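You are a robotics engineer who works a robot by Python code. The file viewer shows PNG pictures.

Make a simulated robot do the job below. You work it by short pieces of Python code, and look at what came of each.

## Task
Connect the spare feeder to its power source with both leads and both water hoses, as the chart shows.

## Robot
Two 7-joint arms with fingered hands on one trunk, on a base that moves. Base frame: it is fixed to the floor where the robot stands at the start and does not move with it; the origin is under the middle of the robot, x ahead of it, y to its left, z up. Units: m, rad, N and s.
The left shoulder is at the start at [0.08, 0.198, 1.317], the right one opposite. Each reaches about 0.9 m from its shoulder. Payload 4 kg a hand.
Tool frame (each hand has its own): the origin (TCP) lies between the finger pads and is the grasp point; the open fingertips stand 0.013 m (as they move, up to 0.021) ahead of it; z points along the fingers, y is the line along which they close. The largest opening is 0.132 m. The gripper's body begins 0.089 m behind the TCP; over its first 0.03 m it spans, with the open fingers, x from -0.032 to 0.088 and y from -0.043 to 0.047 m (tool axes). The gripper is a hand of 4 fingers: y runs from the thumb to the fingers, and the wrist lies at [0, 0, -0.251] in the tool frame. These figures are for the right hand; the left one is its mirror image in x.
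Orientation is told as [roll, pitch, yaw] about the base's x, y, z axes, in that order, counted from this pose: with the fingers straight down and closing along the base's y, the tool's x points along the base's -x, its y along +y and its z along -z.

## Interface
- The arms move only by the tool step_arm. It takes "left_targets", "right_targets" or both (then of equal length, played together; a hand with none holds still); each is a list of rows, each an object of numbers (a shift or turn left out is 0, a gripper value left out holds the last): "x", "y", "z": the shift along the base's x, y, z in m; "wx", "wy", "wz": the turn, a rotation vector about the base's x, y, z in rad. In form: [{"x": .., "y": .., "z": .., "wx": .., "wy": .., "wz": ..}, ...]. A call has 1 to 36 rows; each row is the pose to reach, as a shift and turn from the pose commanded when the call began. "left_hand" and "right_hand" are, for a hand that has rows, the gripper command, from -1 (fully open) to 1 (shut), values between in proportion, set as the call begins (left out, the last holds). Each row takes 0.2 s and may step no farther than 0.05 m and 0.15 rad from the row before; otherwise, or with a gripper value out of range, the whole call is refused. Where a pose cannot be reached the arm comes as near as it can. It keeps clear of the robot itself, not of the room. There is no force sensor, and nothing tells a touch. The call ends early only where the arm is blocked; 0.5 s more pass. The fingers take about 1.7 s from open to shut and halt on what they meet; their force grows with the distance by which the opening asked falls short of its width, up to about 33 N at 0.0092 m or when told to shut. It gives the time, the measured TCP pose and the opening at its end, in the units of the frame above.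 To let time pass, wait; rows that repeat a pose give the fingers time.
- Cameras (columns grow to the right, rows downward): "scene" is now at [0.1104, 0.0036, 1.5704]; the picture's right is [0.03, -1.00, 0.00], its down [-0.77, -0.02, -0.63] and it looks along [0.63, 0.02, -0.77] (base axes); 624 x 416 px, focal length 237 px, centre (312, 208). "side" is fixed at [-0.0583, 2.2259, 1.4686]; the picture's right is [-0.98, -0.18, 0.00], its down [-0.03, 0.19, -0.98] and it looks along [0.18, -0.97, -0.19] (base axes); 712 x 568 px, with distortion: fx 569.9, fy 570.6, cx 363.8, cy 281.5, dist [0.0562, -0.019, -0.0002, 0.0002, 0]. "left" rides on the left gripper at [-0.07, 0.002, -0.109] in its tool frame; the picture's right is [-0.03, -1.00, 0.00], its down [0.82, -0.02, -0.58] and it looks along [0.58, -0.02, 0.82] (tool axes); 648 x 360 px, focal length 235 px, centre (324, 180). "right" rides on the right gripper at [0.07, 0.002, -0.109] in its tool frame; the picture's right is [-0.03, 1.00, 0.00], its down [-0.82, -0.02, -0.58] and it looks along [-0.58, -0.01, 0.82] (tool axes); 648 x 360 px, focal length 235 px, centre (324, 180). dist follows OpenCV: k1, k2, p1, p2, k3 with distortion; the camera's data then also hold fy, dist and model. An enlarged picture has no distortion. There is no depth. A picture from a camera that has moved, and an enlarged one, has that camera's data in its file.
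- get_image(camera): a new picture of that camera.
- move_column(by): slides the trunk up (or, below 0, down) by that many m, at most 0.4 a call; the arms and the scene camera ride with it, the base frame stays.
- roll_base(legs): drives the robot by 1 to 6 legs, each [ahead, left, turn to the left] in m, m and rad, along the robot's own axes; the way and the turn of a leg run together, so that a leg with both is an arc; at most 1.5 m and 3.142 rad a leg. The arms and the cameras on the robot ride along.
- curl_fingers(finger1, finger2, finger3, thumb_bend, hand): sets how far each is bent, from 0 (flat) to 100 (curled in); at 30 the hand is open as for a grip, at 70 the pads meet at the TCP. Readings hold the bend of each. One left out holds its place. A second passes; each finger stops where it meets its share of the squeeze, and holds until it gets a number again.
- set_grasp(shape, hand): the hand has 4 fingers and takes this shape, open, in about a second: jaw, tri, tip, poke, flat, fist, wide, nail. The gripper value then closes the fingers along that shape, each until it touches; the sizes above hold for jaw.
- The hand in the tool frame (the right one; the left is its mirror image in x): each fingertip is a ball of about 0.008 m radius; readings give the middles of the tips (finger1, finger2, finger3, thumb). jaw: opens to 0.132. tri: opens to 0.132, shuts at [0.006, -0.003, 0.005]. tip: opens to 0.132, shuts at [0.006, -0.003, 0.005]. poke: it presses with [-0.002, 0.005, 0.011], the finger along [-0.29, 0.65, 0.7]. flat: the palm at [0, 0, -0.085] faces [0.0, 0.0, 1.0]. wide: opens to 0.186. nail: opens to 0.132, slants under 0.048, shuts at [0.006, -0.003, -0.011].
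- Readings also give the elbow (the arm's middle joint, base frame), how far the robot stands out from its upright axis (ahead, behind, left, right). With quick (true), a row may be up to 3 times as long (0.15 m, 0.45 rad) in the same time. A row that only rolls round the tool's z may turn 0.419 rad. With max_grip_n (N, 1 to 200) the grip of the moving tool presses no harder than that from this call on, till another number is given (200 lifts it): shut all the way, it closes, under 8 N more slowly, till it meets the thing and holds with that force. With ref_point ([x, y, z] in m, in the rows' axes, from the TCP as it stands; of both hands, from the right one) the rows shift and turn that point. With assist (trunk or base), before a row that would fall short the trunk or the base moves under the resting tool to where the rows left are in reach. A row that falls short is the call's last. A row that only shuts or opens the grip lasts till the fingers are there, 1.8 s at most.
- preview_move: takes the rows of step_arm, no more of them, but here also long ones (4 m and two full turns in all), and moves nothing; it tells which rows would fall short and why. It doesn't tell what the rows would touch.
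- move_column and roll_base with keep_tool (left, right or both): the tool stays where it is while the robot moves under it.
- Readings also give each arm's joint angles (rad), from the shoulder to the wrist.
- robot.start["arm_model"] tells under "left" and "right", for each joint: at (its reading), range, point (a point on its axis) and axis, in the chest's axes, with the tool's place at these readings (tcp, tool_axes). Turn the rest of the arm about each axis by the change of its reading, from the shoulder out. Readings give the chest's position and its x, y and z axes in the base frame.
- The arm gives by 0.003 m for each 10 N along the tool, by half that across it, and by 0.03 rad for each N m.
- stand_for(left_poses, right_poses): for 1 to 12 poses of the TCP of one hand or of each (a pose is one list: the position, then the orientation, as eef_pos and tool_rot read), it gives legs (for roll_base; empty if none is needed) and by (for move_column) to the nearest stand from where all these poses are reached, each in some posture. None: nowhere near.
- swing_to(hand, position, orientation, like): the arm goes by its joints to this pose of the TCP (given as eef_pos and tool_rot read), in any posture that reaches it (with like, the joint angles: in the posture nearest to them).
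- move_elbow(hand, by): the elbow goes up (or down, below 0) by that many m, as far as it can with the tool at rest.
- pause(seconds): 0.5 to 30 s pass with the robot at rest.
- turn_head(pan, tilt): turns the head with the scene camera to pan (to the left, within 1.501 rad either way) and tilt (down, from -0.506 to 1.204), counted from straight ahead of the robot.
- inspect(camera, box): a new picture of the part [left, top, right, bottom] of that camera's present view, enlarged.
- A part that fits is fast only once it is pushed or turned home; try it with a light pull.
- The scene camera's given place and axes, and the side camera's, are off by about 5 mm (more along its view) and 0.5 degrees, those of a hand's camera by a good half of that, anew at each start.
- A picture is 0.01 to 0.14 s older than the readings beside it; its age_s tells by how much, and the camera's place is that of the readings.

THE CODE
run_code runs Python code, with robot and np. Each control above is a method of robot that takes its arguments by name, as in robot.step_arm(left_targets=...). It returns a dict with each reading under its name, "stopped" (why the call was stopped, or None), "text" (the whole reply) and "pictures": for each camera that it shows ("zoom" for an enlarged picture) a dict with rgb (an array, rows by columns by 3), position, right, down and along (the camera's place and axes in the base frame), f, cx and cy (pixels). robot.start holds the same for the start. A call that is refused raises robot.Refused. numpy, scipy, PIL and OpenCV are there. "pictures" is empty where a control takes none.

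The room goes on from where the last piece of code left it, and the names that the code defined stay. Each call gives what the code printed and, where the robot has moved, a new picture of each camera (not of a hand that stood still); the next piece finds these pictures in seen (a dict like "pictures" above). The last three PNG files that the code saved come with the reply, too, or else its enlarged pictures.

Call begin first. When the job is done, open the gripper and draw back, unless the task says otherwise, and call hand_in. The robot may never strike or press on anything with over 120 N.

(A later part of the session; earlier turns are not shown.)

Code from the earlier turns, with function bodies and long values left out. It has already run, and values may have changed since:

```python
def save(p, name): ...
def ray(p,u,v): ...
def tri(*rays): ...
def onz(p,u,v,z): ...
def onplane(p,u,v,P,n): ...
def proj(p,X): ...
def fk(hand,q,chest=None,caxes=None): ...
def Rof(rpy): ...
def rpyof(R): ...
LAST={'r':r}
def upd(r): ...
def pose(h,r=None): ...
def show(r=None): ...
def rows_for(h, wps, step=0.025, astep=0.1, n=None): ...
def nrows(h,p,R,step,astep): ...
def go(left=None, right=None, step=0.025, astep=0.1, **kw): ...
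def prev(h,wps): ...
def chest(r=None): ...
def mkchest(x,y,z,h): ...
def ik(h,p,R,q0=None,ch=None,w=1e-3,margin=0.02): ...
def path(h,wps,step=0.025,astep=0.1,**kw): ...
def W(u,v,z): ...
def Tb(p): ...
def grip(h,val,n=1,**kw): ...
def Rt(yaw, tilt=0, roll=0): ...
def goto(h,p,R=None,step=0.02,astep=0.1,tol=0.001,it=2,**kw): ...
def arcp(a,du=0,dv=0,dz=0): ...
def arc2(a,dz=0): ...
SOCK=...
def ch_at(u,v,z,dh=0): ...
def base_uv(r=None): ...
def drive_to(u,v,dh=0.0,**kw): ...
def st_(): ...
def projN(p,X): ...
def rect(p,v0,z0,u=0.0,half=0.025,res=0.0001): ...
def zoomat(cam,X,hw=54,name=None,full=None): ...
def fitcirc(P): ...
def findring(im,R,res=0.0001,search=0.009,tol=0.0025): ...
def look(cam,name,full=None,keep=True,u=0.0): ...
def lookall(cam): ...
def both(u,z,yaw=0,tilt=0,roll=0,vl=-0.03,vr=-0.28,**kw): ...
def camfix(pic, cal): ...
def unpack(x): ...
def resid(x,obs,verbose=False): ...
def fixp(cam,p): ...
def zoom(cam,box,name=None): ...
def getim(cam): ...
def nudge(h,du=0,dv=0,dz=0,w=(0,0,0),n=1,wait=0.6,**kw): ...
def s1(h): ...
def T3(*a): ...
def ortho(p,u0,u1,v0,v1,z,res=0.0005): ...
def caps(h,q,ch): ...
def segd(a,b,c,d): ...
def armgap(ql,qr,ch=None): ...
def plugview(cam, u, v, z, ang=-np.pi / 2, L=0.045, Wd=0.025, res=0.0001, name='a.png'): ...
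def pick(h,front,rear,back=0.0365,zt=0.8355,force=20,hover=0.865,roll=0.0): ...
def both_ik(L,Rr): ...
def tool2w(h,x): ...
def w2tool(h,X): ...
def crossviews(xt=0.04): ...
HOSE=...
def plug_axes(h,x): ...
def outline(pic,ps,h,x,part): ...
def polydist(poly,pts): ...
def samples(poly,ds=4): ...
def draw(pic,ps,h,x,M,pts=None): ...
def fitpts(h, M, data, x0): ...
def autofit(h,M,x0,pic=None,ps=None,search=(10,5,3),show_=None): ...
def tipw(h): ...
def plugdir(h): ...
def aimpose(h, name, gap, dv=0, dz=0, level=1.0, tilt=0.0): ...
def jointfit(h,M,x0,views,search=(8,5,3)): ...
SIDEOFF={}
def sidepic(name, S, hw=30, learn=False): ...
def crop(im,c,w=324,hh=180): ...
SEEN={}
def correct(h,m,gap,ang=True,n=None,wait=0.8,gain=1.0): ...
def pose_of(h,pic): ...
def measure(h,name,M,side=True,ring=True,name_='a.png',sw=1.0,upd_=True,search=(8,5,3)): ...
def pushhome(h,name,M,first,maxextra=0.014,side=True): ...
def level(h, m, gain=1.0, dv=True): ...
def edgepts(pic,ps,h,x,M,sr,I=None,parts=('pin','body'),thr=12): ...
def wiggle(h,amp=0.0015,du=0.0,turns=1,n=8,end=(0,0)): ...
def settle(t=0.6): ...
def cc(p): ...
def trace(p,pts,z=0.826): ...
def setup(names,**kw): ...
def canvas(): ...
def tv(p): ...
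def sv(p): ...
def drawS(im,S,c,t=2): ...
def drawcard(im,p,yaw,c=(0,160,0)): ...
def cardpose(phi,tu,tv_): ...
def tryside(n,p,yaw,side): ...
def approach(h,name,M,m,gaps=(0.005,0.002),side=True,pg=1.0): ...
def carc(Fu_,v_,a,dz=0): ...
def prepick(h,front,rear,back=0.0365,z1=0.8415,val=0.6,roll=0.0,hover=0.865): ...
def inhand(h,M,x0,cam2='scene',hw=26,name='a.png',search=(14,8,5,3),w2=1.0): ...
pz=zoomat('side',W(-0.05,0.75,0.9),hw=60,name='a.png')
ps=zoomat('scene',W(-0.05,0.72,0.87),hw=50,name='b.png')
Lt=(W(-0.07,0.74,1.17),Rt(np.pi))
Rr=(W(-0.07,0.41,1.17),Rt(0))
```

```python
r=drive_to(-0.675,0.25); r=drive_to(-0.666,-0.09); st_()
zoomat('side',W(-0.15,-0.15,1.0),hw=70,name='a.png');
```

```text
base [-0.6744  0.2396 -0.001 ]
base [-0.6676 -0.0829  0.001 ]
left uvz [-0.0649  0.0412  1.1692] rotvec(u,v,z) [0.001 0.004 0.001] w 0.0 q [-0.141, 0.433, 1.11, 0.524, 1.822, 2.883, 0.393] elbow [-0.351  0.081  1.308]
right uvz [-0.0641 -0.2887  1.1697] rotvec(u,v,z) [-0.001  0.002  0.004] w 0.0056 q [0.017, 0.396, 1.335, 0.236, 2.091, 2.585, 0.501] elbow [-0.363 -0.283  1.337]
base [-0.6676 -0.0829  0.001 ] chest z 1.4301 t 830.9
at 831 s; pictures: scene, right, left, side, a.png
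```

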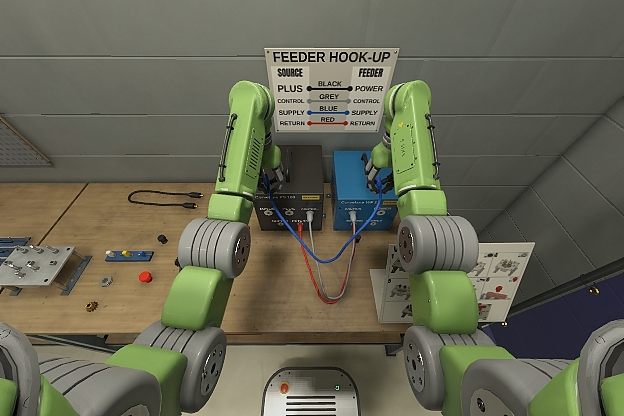

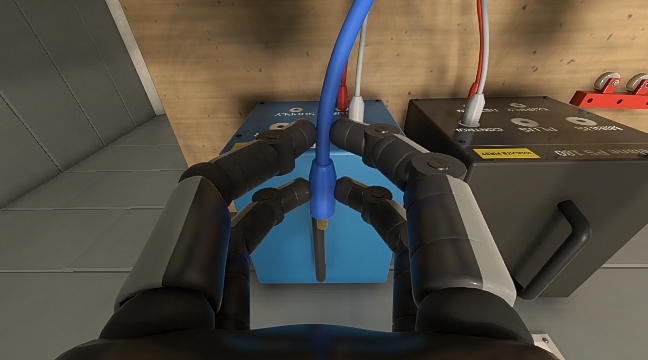

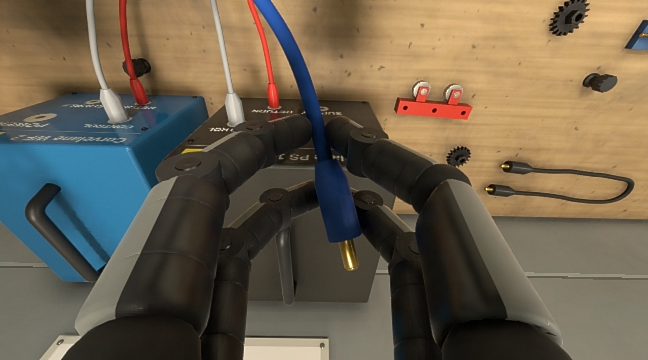

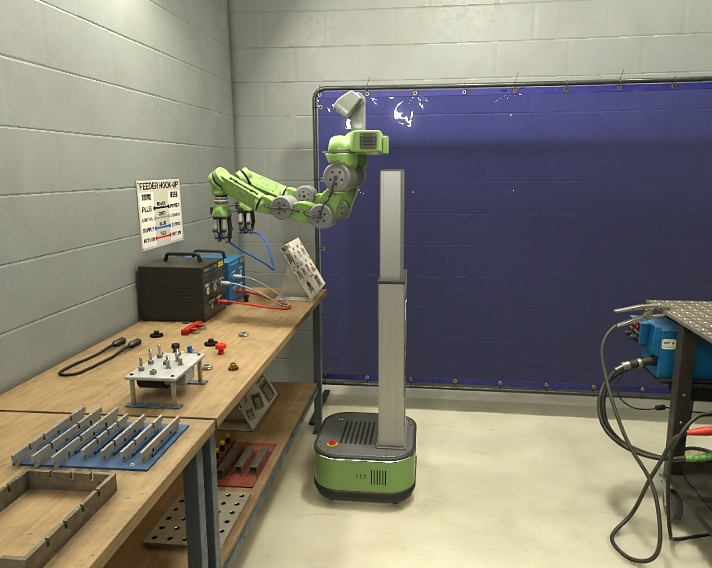

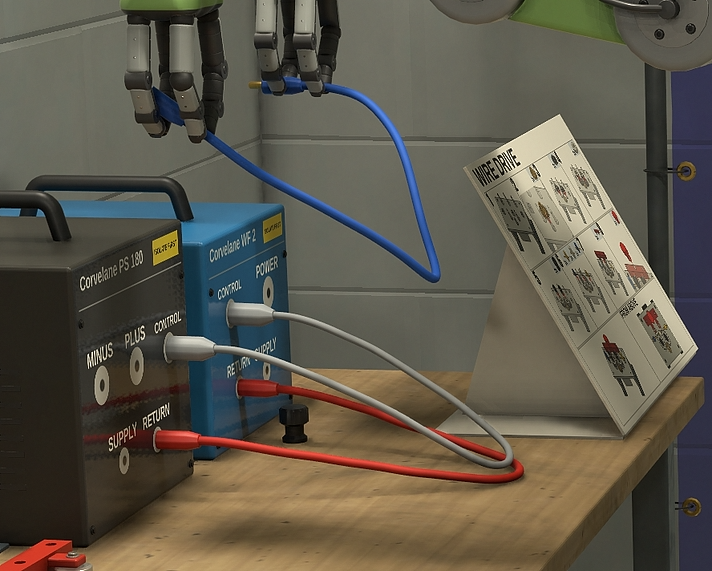

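```python
def cardgap(h='right',top=(-0.213,1.084),vr=(-0.728,-0.308)):
    C=caps(h,LAST['r'][h+'_joint angles'],chest()); a=W(top[0],vr[0],top[1]); b=W(top[0],vr[1],top[1])
    return sorted([(float(round(segd(c[1],c[2],a,b)-c[3],3)),c[0]) for c in C])[:3]
r=go(left=(W(-0.072,0.042,1.06),Rt(np.pi)),right=(W(-0.072,-0.31,1.06),Rt(0)),step=0.015)
r=go(left=(W(-0.072,0.042,0.98),Rt(np.pi)),right=(W(-0.072,-0.341,0.98),Rt(0)),step=0.012); r=settle(0.6); st_(); print(cardgap())
zoomat('side',W(-0.15,-0.15,1.0),hw=70,name='a.png');
```

```text
right off by [-0.0024  0.0016 -0.0018] 0.005
right off by [ 0.0033 -0.0013  0.    ] 0.008
left uvz [-0.0717  0.042   0.9793] rotvec(u,v,z) [0.002 0.    0.002] w 0.0 q [-0.143, 0.33, 0.628, 0.82, 2.353, 2.217, 0.927] elbow [-0.38   0.083  1.205]
right uvz [-0.0689 -0.3424  0.9801] rotvec(u,v,z) [ 0.002 -0.001 -0.008] w 0.0056 q [0.12, 0.264, 0.871, 0.565, 2.431, 2.089, 0.749] elbow [-0.377 -0.308  1.23 ]
base [-0.6676 -0.0829  0.001 ] chest z 1.4311 t 840.4
[(0.058, 'cam'), (0.094, 'fore'), (0.106, 'wrist')]
at 840 s; pictures: scene, right, left, side, a.png
```

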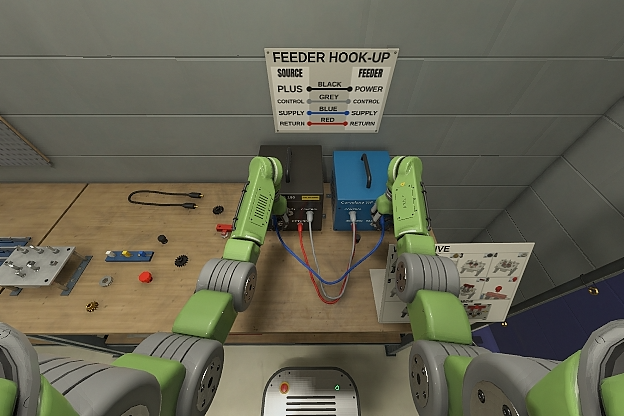

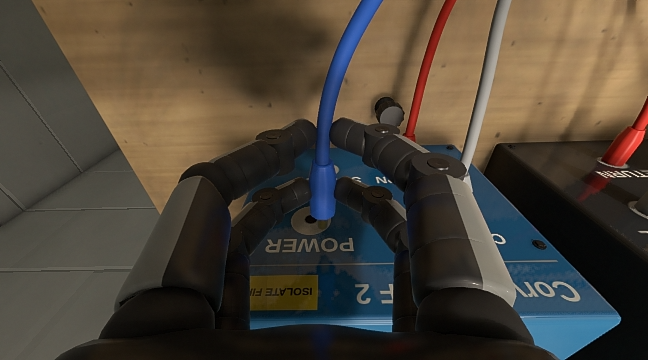

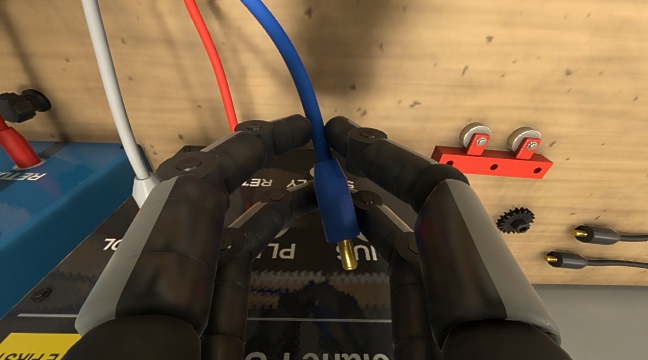

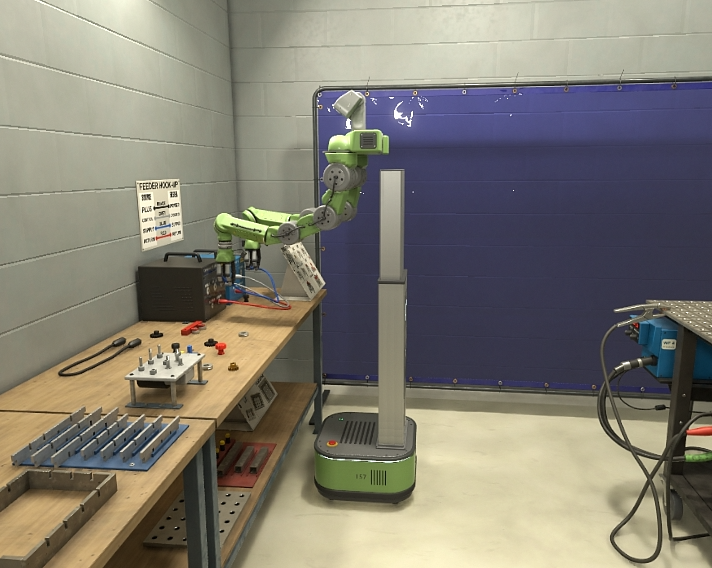

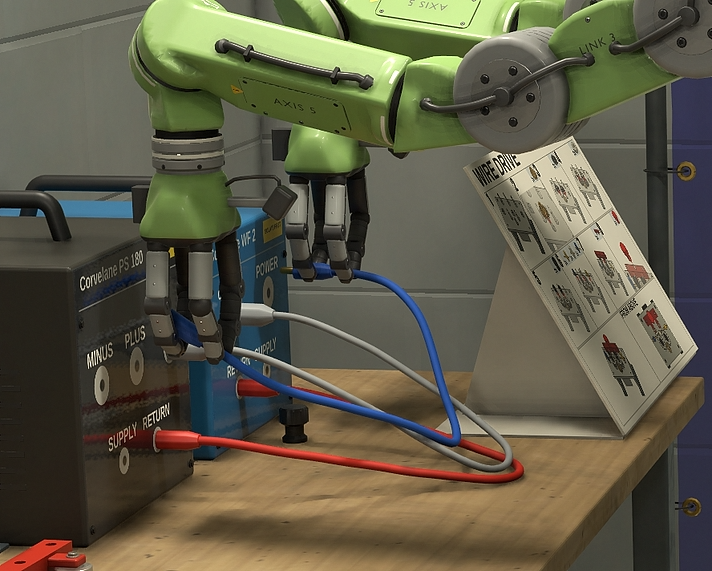

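```python
r=go(left=(W(-0.072,0.042,0.93),Rt(np.pi)),right=(W(-0.07,-0.341,0.93),Rt(0)),step=0.01); r=settle(0.5); print(cardgap()); s1('right')
if cardgap()[0][0]>0.04:
    r=go(left=(W(-0.072,0.042,0.885),Rt(np.pi)),right=(W(-0.07,-0.341,0.895),Rt(0)),step=0.01); r=settle(0.6)
st_(); print(cardgap())
zoomat('side',W(-0.15,-0.15,0.97),hw=70,name='a.png');
```

```text
[(0.058, 'cam'), (0.059, 'fore'), (0.098, 'wrist')]
right [-0.0696 -0.3407  0.9305] [0.001 0.    0.005] w 0.0056 elb z 1.216 chest z 1.4311
left uvz [-0.0744  0.0431  0.8844] rotvec(u,v,z) [-0.001  0.005  0.004] w 0.0 q [-0.14, 0.431, 0.353, 0.749, 2.552, 1.859, 1.124] elbow [-0.377  0.082  1.186]
right uvz [-0.0706 -0.3399  0.8956] rotvec(u,v,z) [ 0.002  0.001 -0.007] w 0.0056 q [0.117, 0.354, 0.599, 0.55, 2.574, 1.813, 0.894] elbow [-0.375 -0.302  1.206]
base [-0.6676 -0.0829  0.001 ] chest z 1.4311 t 844.4
[(0.037, 'fore'), (0.075, 'cam'), (0.097, 'wrist')]
at 844 s; pictures: scene, right, left, side, a.png
```

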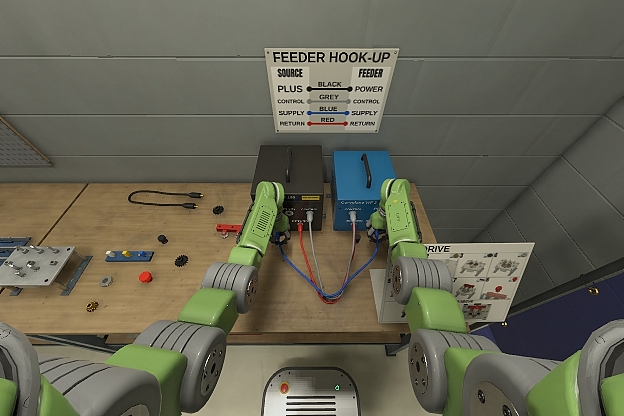

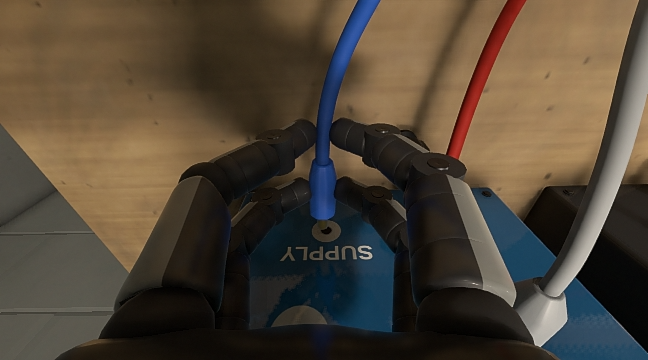

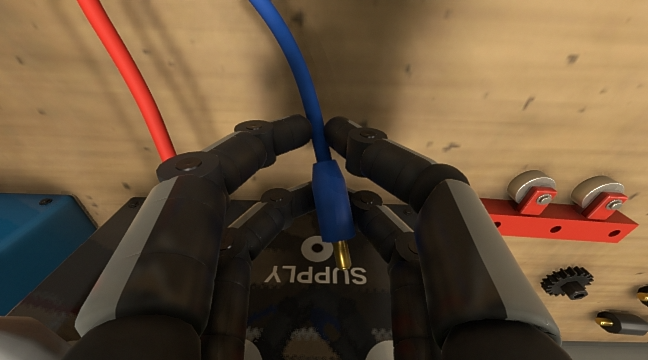

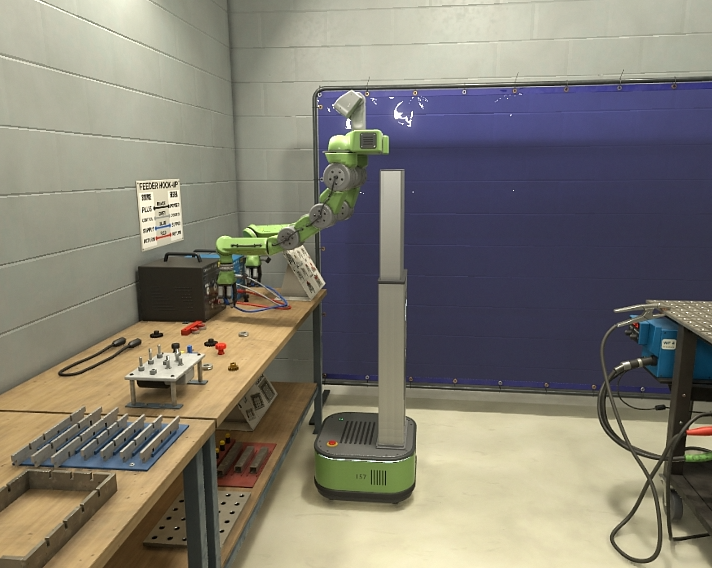

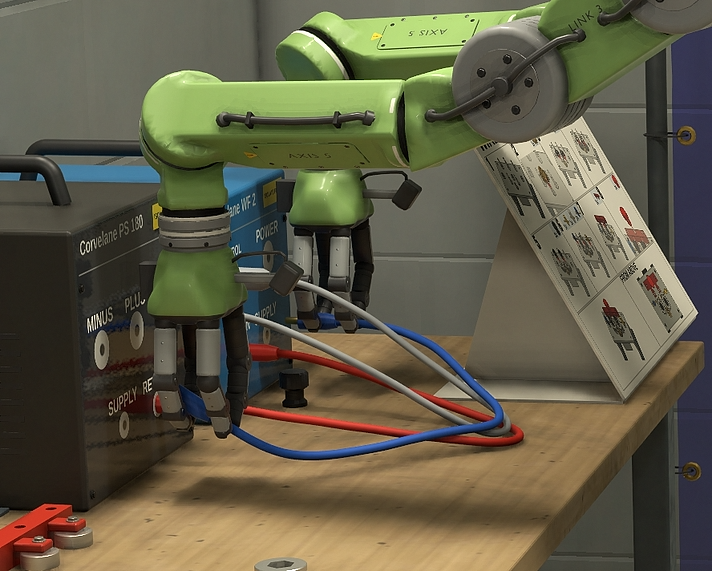

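```python
r=upd(robot.move_elbow(hand='right',by=0.03)); r=settle(0.5); print(cardgap()); s1('right')
p,R=aimpose('right','F_supply',0.014,level=0.0)
r=goto('right',p,R,step=0.006); s1('right'); print(cardgap())
m=measure('right','F_supply',HOSE); print(m)
```

```text
[(0.037, 'fore'), (0.074, 'cam'), (0.096, 'wrist')]
right [-0.0709 -0.3394  0.8965] [ 0.002  0.001 -0.007] w 0.0056 elb z 1.206 chest z 1.4311
right [-0.063  -0.3387  0.8787] [ 0.001 -0.003  0.004] w 0.0053 elb z 1.206 chest z 1.4311
[(0.029, 'fore'), (0.093, 'cam'), (0.104, 'wrist')]
side ring (20, np.float64(-0.33656468553076896), np.float64(0.8850709791368152))
right F_supply tcp [-0.0617 -0.3385  0.878 ] socket -0.3409 0.8737 r 0.0116 n 113 | plug [-0.0498 -0.0026  0.0068 -0.0305  0.027 ] | tip u -0.0119 dv -0.0000 dz -0.0024 dir v -0.027 z -0.024
(np.float64(-0.011910128736936223), np.float64(-3.339345751052214e-05), np.float64(-0.002391894140872597), np.float64(-0.026592576953433554), np.float64(-0.024281446062773836))
at 849 s; pictures: scene, right, side, a.png
```

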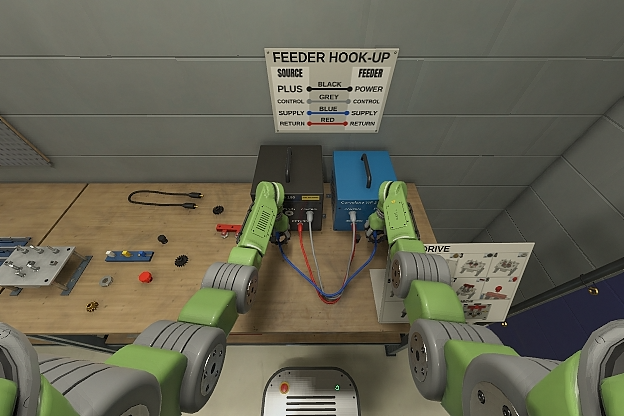

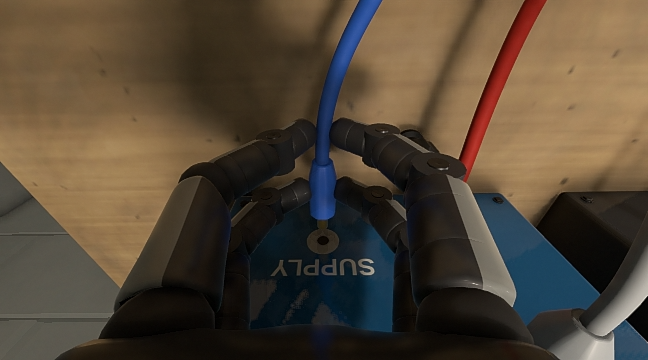

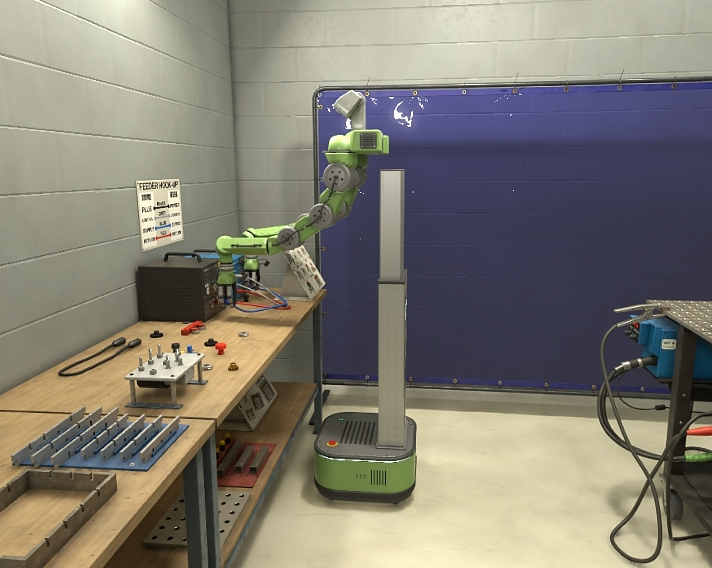

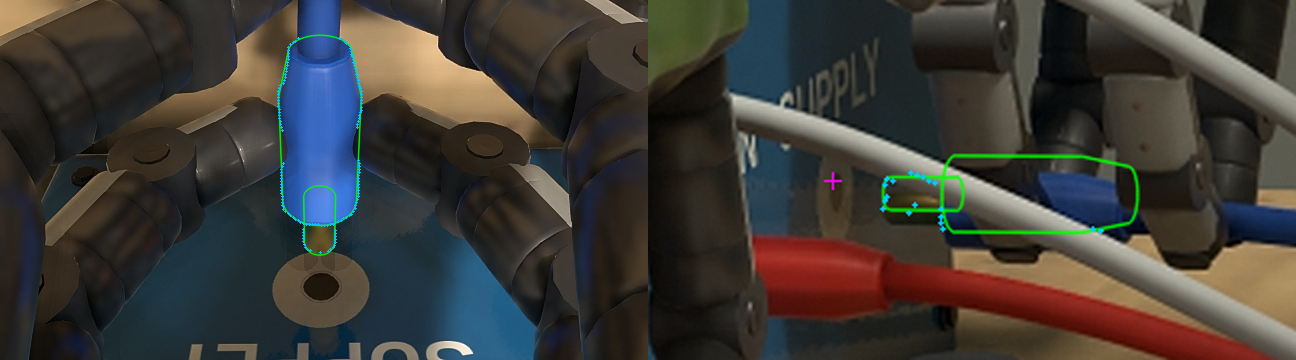

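```python
for k in SIDEOFF: print(k,Tb(SIDEOFF[k]),SOCK[k],SEEN.get(k))
SIDEOFF['F_supply']=W(0,*SOCK['F_supply'])+(SIDEOFF['F_return']-W(0,*SOCK['F_return']))
m=measure('right','F_supply',HOSE); print(m)
zoomat('side',W(-0.015,*SOCK['F_supply']),hw=14,name='b.png');
```

```text
S_return [-0.     -0.0385  0.8812] (-0.03870047986496732, 0.8739736150545019) (np.float64(-0.03840473894577128), np.float64(0.8744905452339543))
F_return [ 0.     -0.2585  0.8818] (-0.25983538878744733, 0.8731777801442829) (np.float64(-0.2610573366358247), np.float64(0.87174150659374))
S_control [ 0.     -0.0778  0.9566] (-0.07936506567738273, 0.949124342018924) (np.float64(-0.07886720119683083), np.float64(0.9489540094742857))
F_control [ 0.     -0.2426  0.9571] (-0.24526169089739913, 0.9485909499094922) (np.float64(-0.24547024467130996), np.float64(0.9493426451465916))
F_supply [ 0.     -0.3366  0.8851] (-0.3412230662212686, 0.8718766296476529) (np.float64(-0.3408716069150434), np.float64(0.8737251961263985))
right F_supply tcp [-0.0617 -0.3385  0.878 ] socket -0.3409 0.8737 r 0.0116 n 114 | plug [-0.0496 -0.0026  0.0064 -0.0297  0.0199] | tip u -0.0121 dv 0.0000 dz -0.0020 dir v -0.026 z -0.017
(np.float64(-0.01208731543265947), np.float64(5.168656127096938e-06), np.float64(-0.0019518937535986103), np.float64(-0.025828925793546488), np.float64(-0.017218811942518515))
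at 849 s; pictures: a.png, b.png
```

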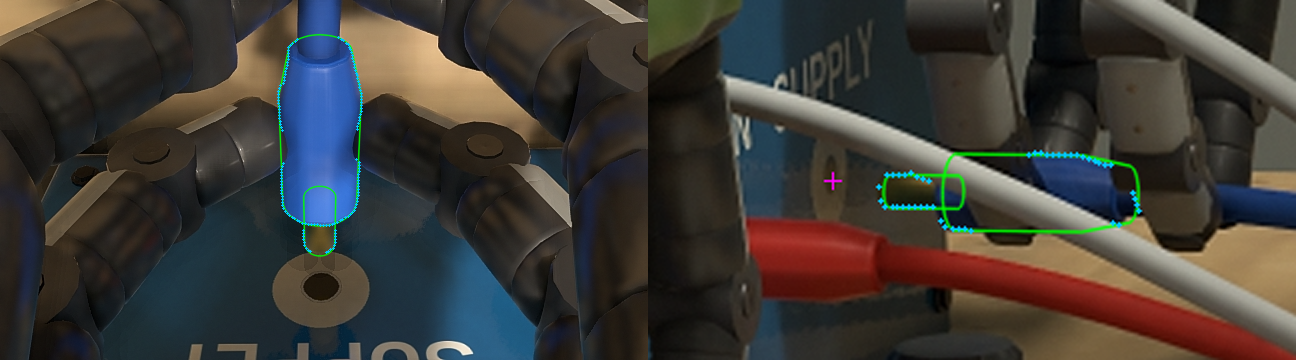

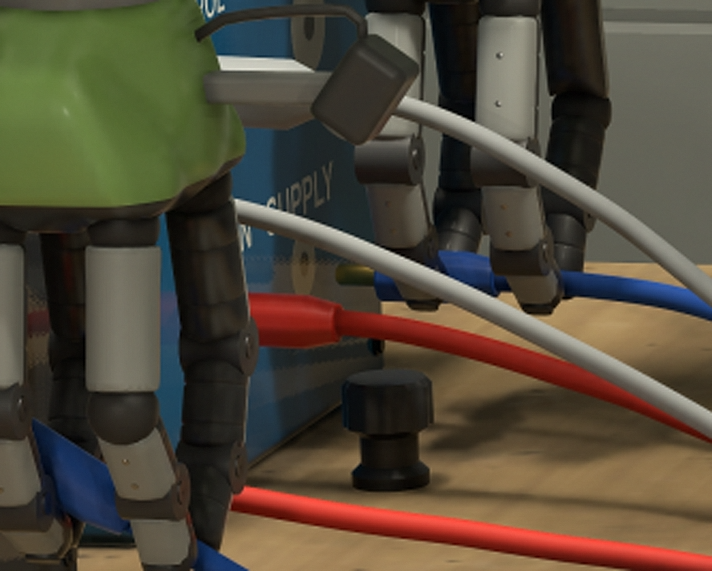

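```python
m=approach('right','F_supply',HOSE,m,gaps=(0.005,0.002),side=True,pg=0.5); print(m); s1('right'); print(cardgap())
```

```text
right F_supply tcp [-0.0537 -0.3389  0.879 ] socket -0.3417 0.8726 r 0.0116 n 107 | plug [-0.0495 -0.0027  0.0064 -0.0338  0.0256] | tip u -0.0041 dv 0.0014 dz 0.0004 dir v -0.009 z -0.019
right F_supply tcp [-0.0517 -0.3402  0.8788] socket -0.3416 0.8734 r 0.0116 n 103 | plug [-0.0491 -0.0027  0.0061 -0.0324  0.0326] | tip u -0.0025 dv 0.0001 dz -0.0003 dir v -0.007 z -0.024
(np.float64(-0.002499215635601091), np.float64(5.766815631719213e-05), np.float64(-0.00034067909470580915), np.float64(-0.006654416086711552), np.float64(-0.024087917232865012))
right [-0.0541 -0.3394  0.8798] [ 0.003 -0.009  0.024] w 0.0053 elb z 1.212 chest z 1.4311
[(0.035, 'fore'), (0.098, 'cam'), (0.113, 'wrist')]
at 852 s; pictures: scene, right, side, a.png
```

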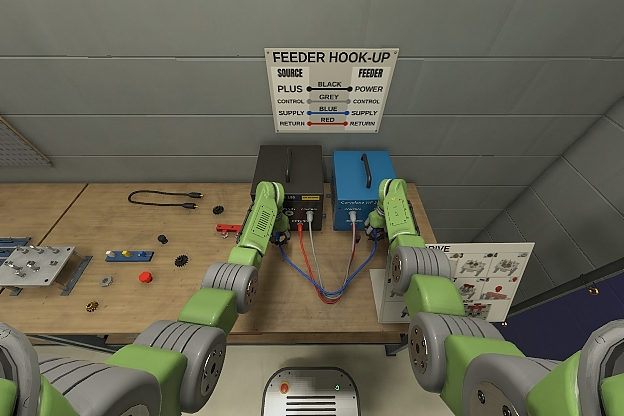

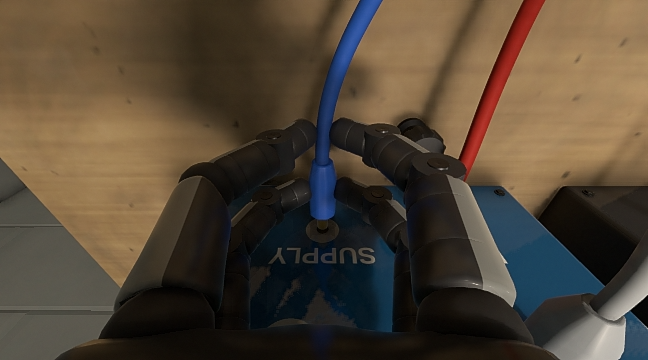

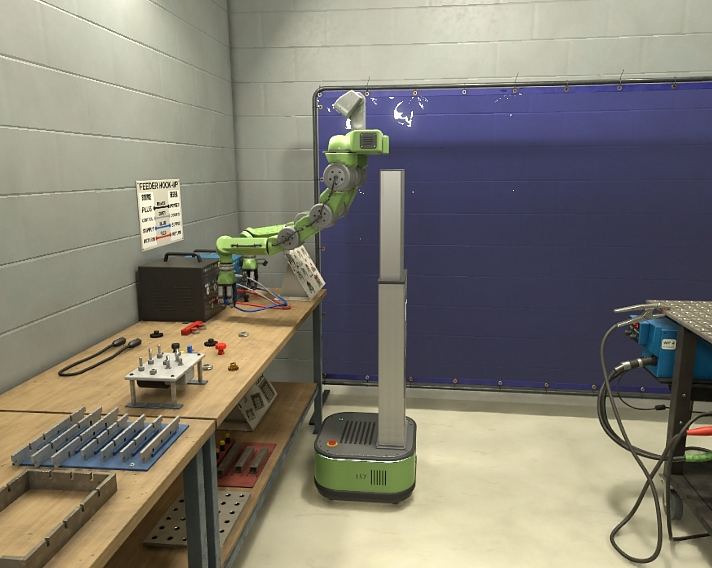

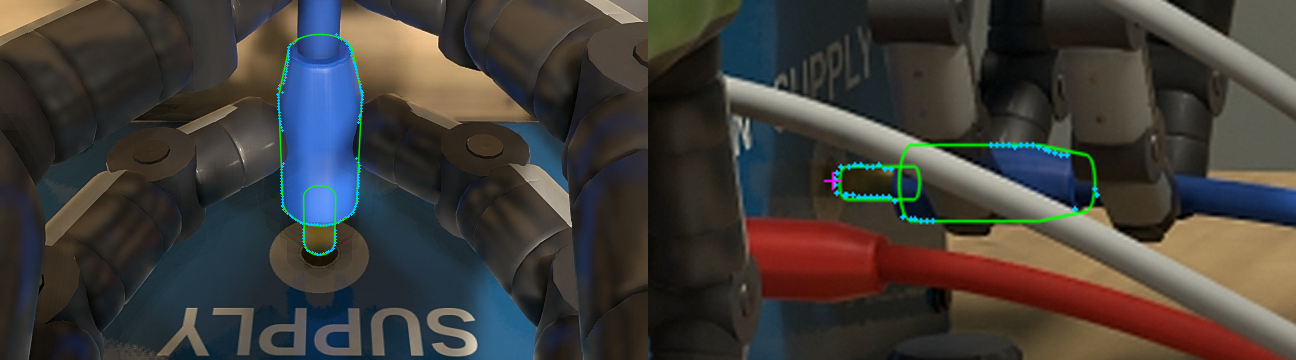

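```python
r=nudge('right',du=0.010,n=5,wait=0.6); s1('right')
m=measure('right','F_supply',HOSE,name_='a.png')
r=grip('right',1.0,max_grip_n=20); r=settle(0.6)
r=nudge('right',du=0.004,n=2,wait=0.6); s1('right'); print(r['right_fingertips'])
m=measure('right','F_supply',HOSE,name_='b.png')
```

```text
right [-0.0439 -0.3397  0.8783] [ 0.003 -0.009  0.024] w 0.0054 elb z 1.223 chest z 1.4303
right F_supply tcp [-0.0424 -0.3399  0.8778] socket -0.3411 0.8734 r 0.0116 n 89 | plug [-0.0489 -0.0023  0.0045 -0.0236 -0.0023] | tip u 0.0065 dv 0.0002 dz 0.0004 dir v 0.001 z 0.011
right [-0.0424 -0.3392  0.8795] [ 0.003 -0.004  0.02 ] w 0.0058 elb z 1.225 chest z 1.4305
[[0.0186, 0.0105, 0.0052], [-0.018, 0.0132, 0.006], [-0.0186, -0.0127, 0.0049], [0.018, -0.0098, 0.0057]]
right F_supply tcp [-0.0425 -0.3388  0.879 ] socket -0.3405 0.8727 r 0.0117 n 88 | plug [-0.0498 -0.0026  0.0047 -0.0316 -0.0381] | tip u 0.0074 dv 0.0002 dz 0.0019 dir v -0.010 z 0.044
at 856 s; pictures: scene, right, side, a.png, b.png
```

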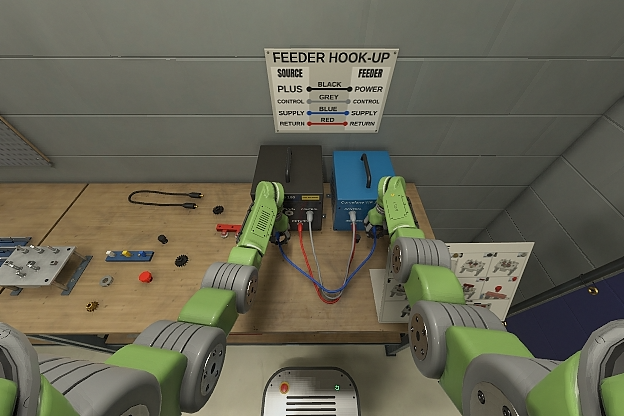

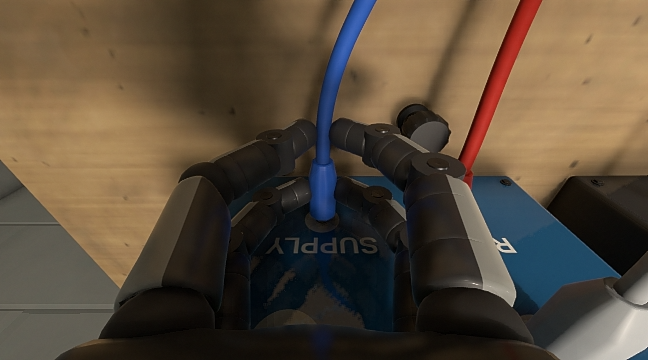

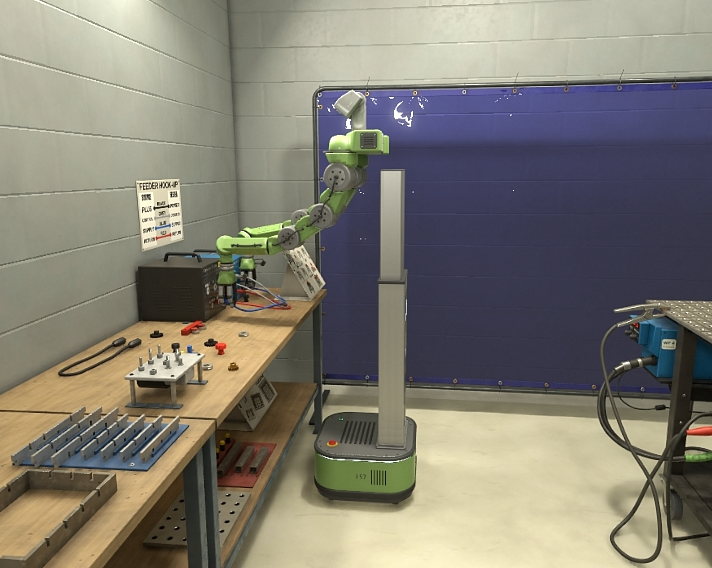

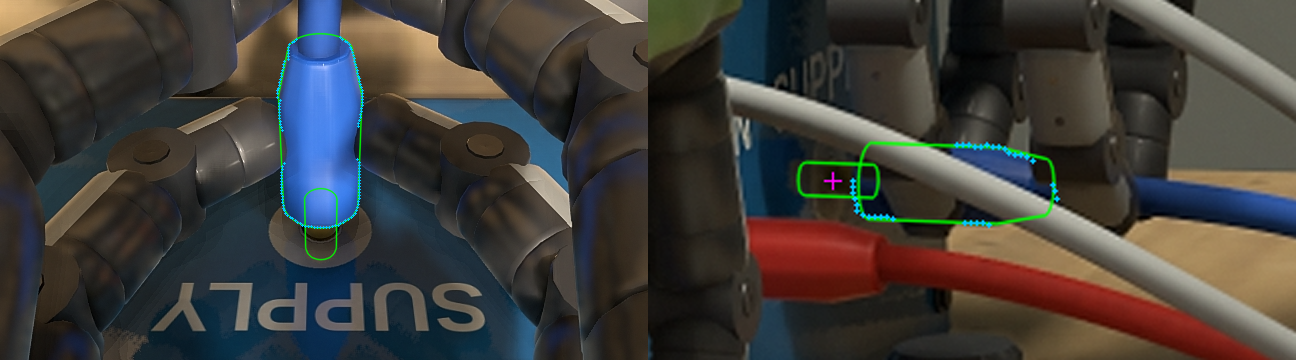

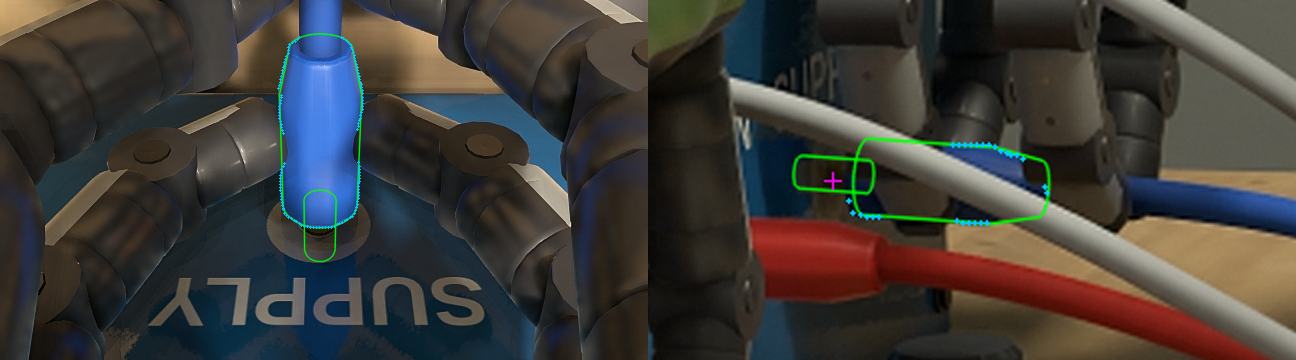

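```python
r=nudge('right',du=0.002,n=1,wait=0.6); s1('right')
m=measure('right','F_supply',HOSE,name_='a.png')
r=nudge('right',du=0.002,n=1,wait=0.6); s1('right')
m=measure('right','F_supply',HOSE,name_='b.png')
if m[0]<0.013:
    r=wiggle('right',0.0012,du=0.002); s1('right')
    m=measure('right','F_supply',HOSE,name_='c.png')
print(r['right_fingertips'])
```

```text
right [-0.0415 -0.339   0.8794] [ 0.003 -0.004  0.02 ] w 0.0058 elb z 1.228 chest z 1.4305
right F_supply tcp [-0.0398 -0.3381  0.8779] socket -0.3396 0.8739 r 0.0115 n 88 | plug [-0.0486 -0.0024  0.0038 -0.0278 -0.0133] | tip u 0.0089 dv 0.0002 dz 0.0003 dir v -0.006 z 0.017
right [-0.0418 -0.3405  0.8792] [ 0.005 -0.002  0.022] w 0.0058 elb z 1.228 chest z 1.43
right F_supply tcp [-0.0401 -0.3392  0.877 ] socket -0.3407 0.8722 r 0.0116 n 87 | plug [-0.0489 -0.0024  0.0037 -0.0266 -0.0387] | tip u 0.0089 dv 0.0001 dz 0.0013 dir v -0.007 z 0.041
right [-0.0399 -0.339   0.8794] [0.006 0.    0.021] w 0.0058 elb z 1.232 chest z 1.43
right F_supply tcp [-0.0385 -0.339   0.8782] socket -0.3405 0.8734 r 0.0116 n 88 | plug [-0.0485 -0.0024  0.004  -0.0276 -0.0185] | tip u 0.0101 dv 0.0002 dz 0.0009 dir v -0.007 z 0.021
[[0.0186, 0.0105, 0.0052], [-0.018, 0.0132, 0.006], [-0.0186, -0.0127, 0.0049], [0.018, -0.0098, 0.0057]]
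at 861 s; pictures: scene, side, a.png, b.png, c.png
```

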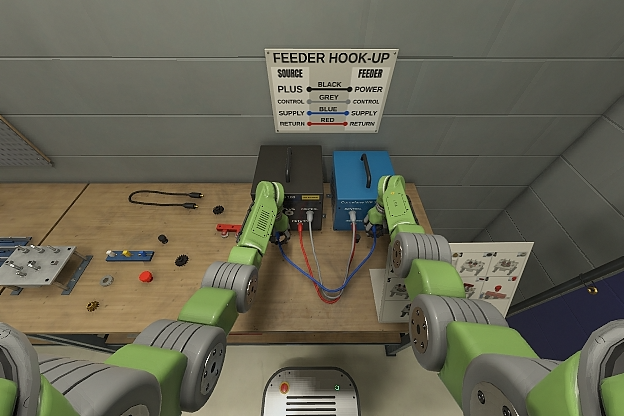

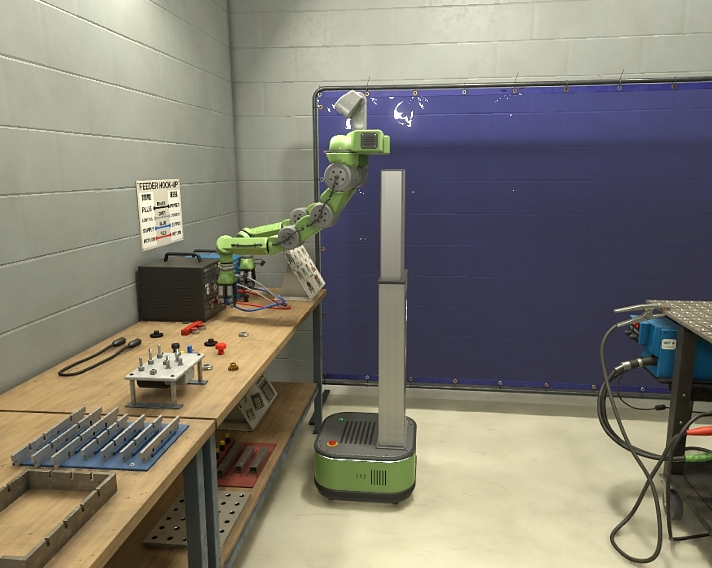

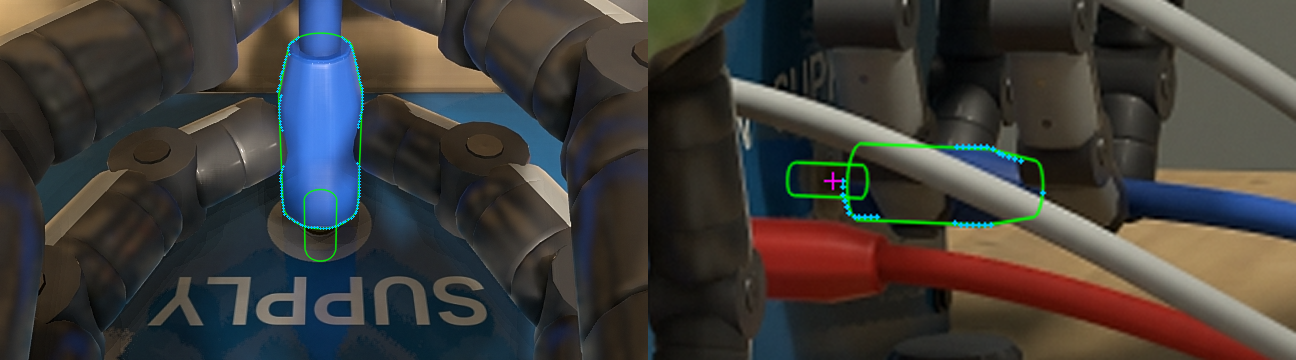

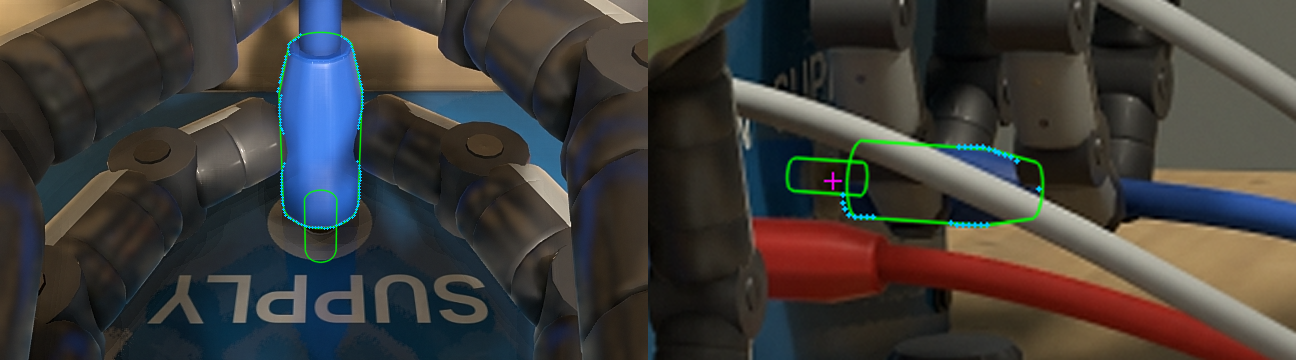

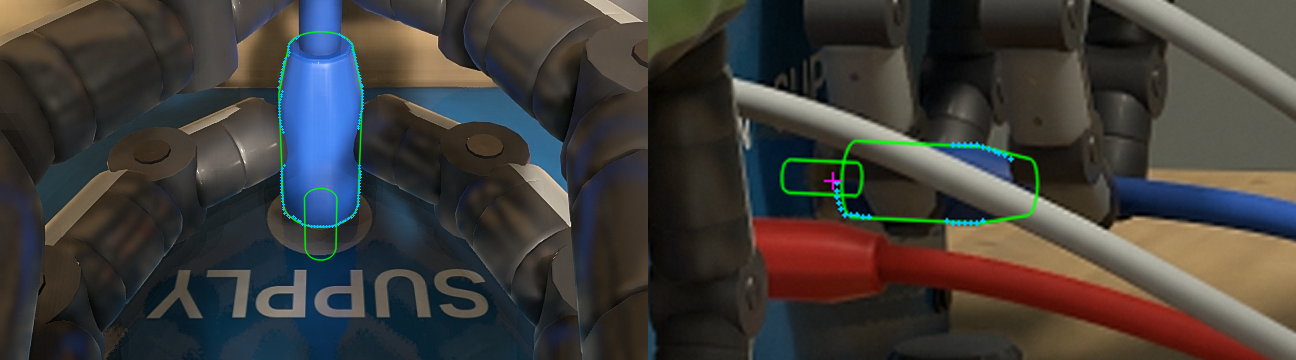

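```python
r=nudge('right',dz=0.0008,n=1,wait=0.5)
r=wiggle('right',0.0015,du=0.002); s1('right')
m=measure('right','F_supply',HOSE,name_='a.png'); print(r['right_fingertips'])
```

```text
right [-0.0367 -0.3396  0.8798] [0.006 0.002 0.022] w 0.0058 elb z 1.234 chest z 1.4314
right F_supply tcp [-0.0361 -0.3395  0.8787] socket -0.3409 0.8725 r 0.0117 n 88 | plug [-0.0489 -0.0021  0.0052 -0.0233 -0.0099] | tip u 0.0129 dv 0.0003 dz 0.0010 dir v -0.002 z 0.010
[[0.0186, 0.0105, 0.0052], [-0.018, 0.0132, 0.006], [-0.0186, -0.0127, 0.0049], [0.018, -0.0098, 0.0057]]
at 865 s; pictures: scene, right, side, a.png
```

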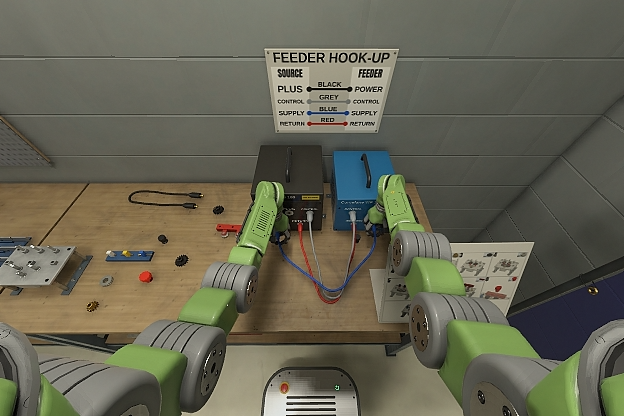

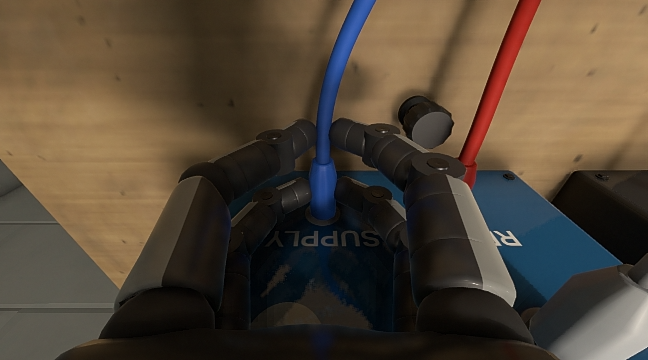

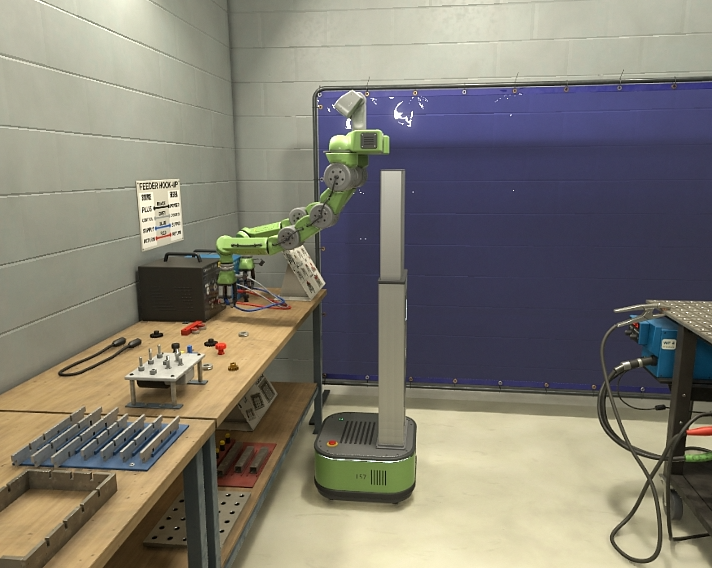

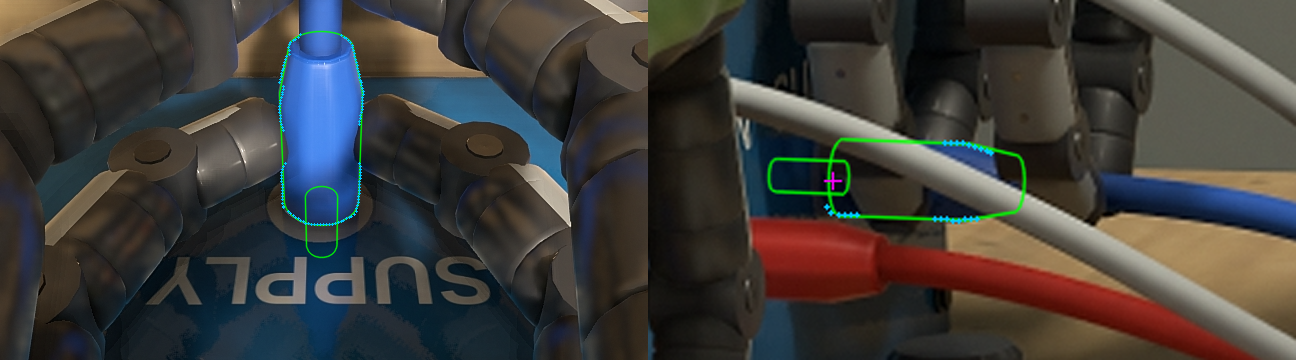

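```python
r=nudge('right',du=0.002,n=1,wait=0.6); s1('right')
m=measure('right','F_supply',HOSE,name_='a.png')
r=nudge('right',du=0.0015,n=1,wait=0.6); s1('right')
m=measure('right','F_supply',HOSE,name_='b.png')
```

```text
right [-0.036  -0.3397  0.8791] [0.004 0.004 0.022] w 0.0058 elb z 1.234 chest z 1.4316
right F_supply tcp [-0.0353 -0.3407  0.8789] socket -0.3419 0.8726 r 0.0117 n 87 | plug [-0.0489 -0.0021  0.0052 -0.0219 -0.0131] | tip u 0.0136 dv 0.0003 dz 0.0010 dir v 0.001 z 0.010
right [-0.0358 -0.3395  0.879 ] [0.004 0.004 0.021] w 0.0058 elb z 1.239 chest z 1.4307
right F_supply tcp [-0.0352 -0.3404  0.8788] socket -0.3418 0.8725 r 0.0117 n 86 | plug [-0.0487 -0.0022  0.005  -0.0228 -0.0151] | tip u 0.0136 dv 0.0003 dz 0.0011 dir v -0.001 z 0.012
at 867 s; pictures: scene, side, a.png, b.png
```

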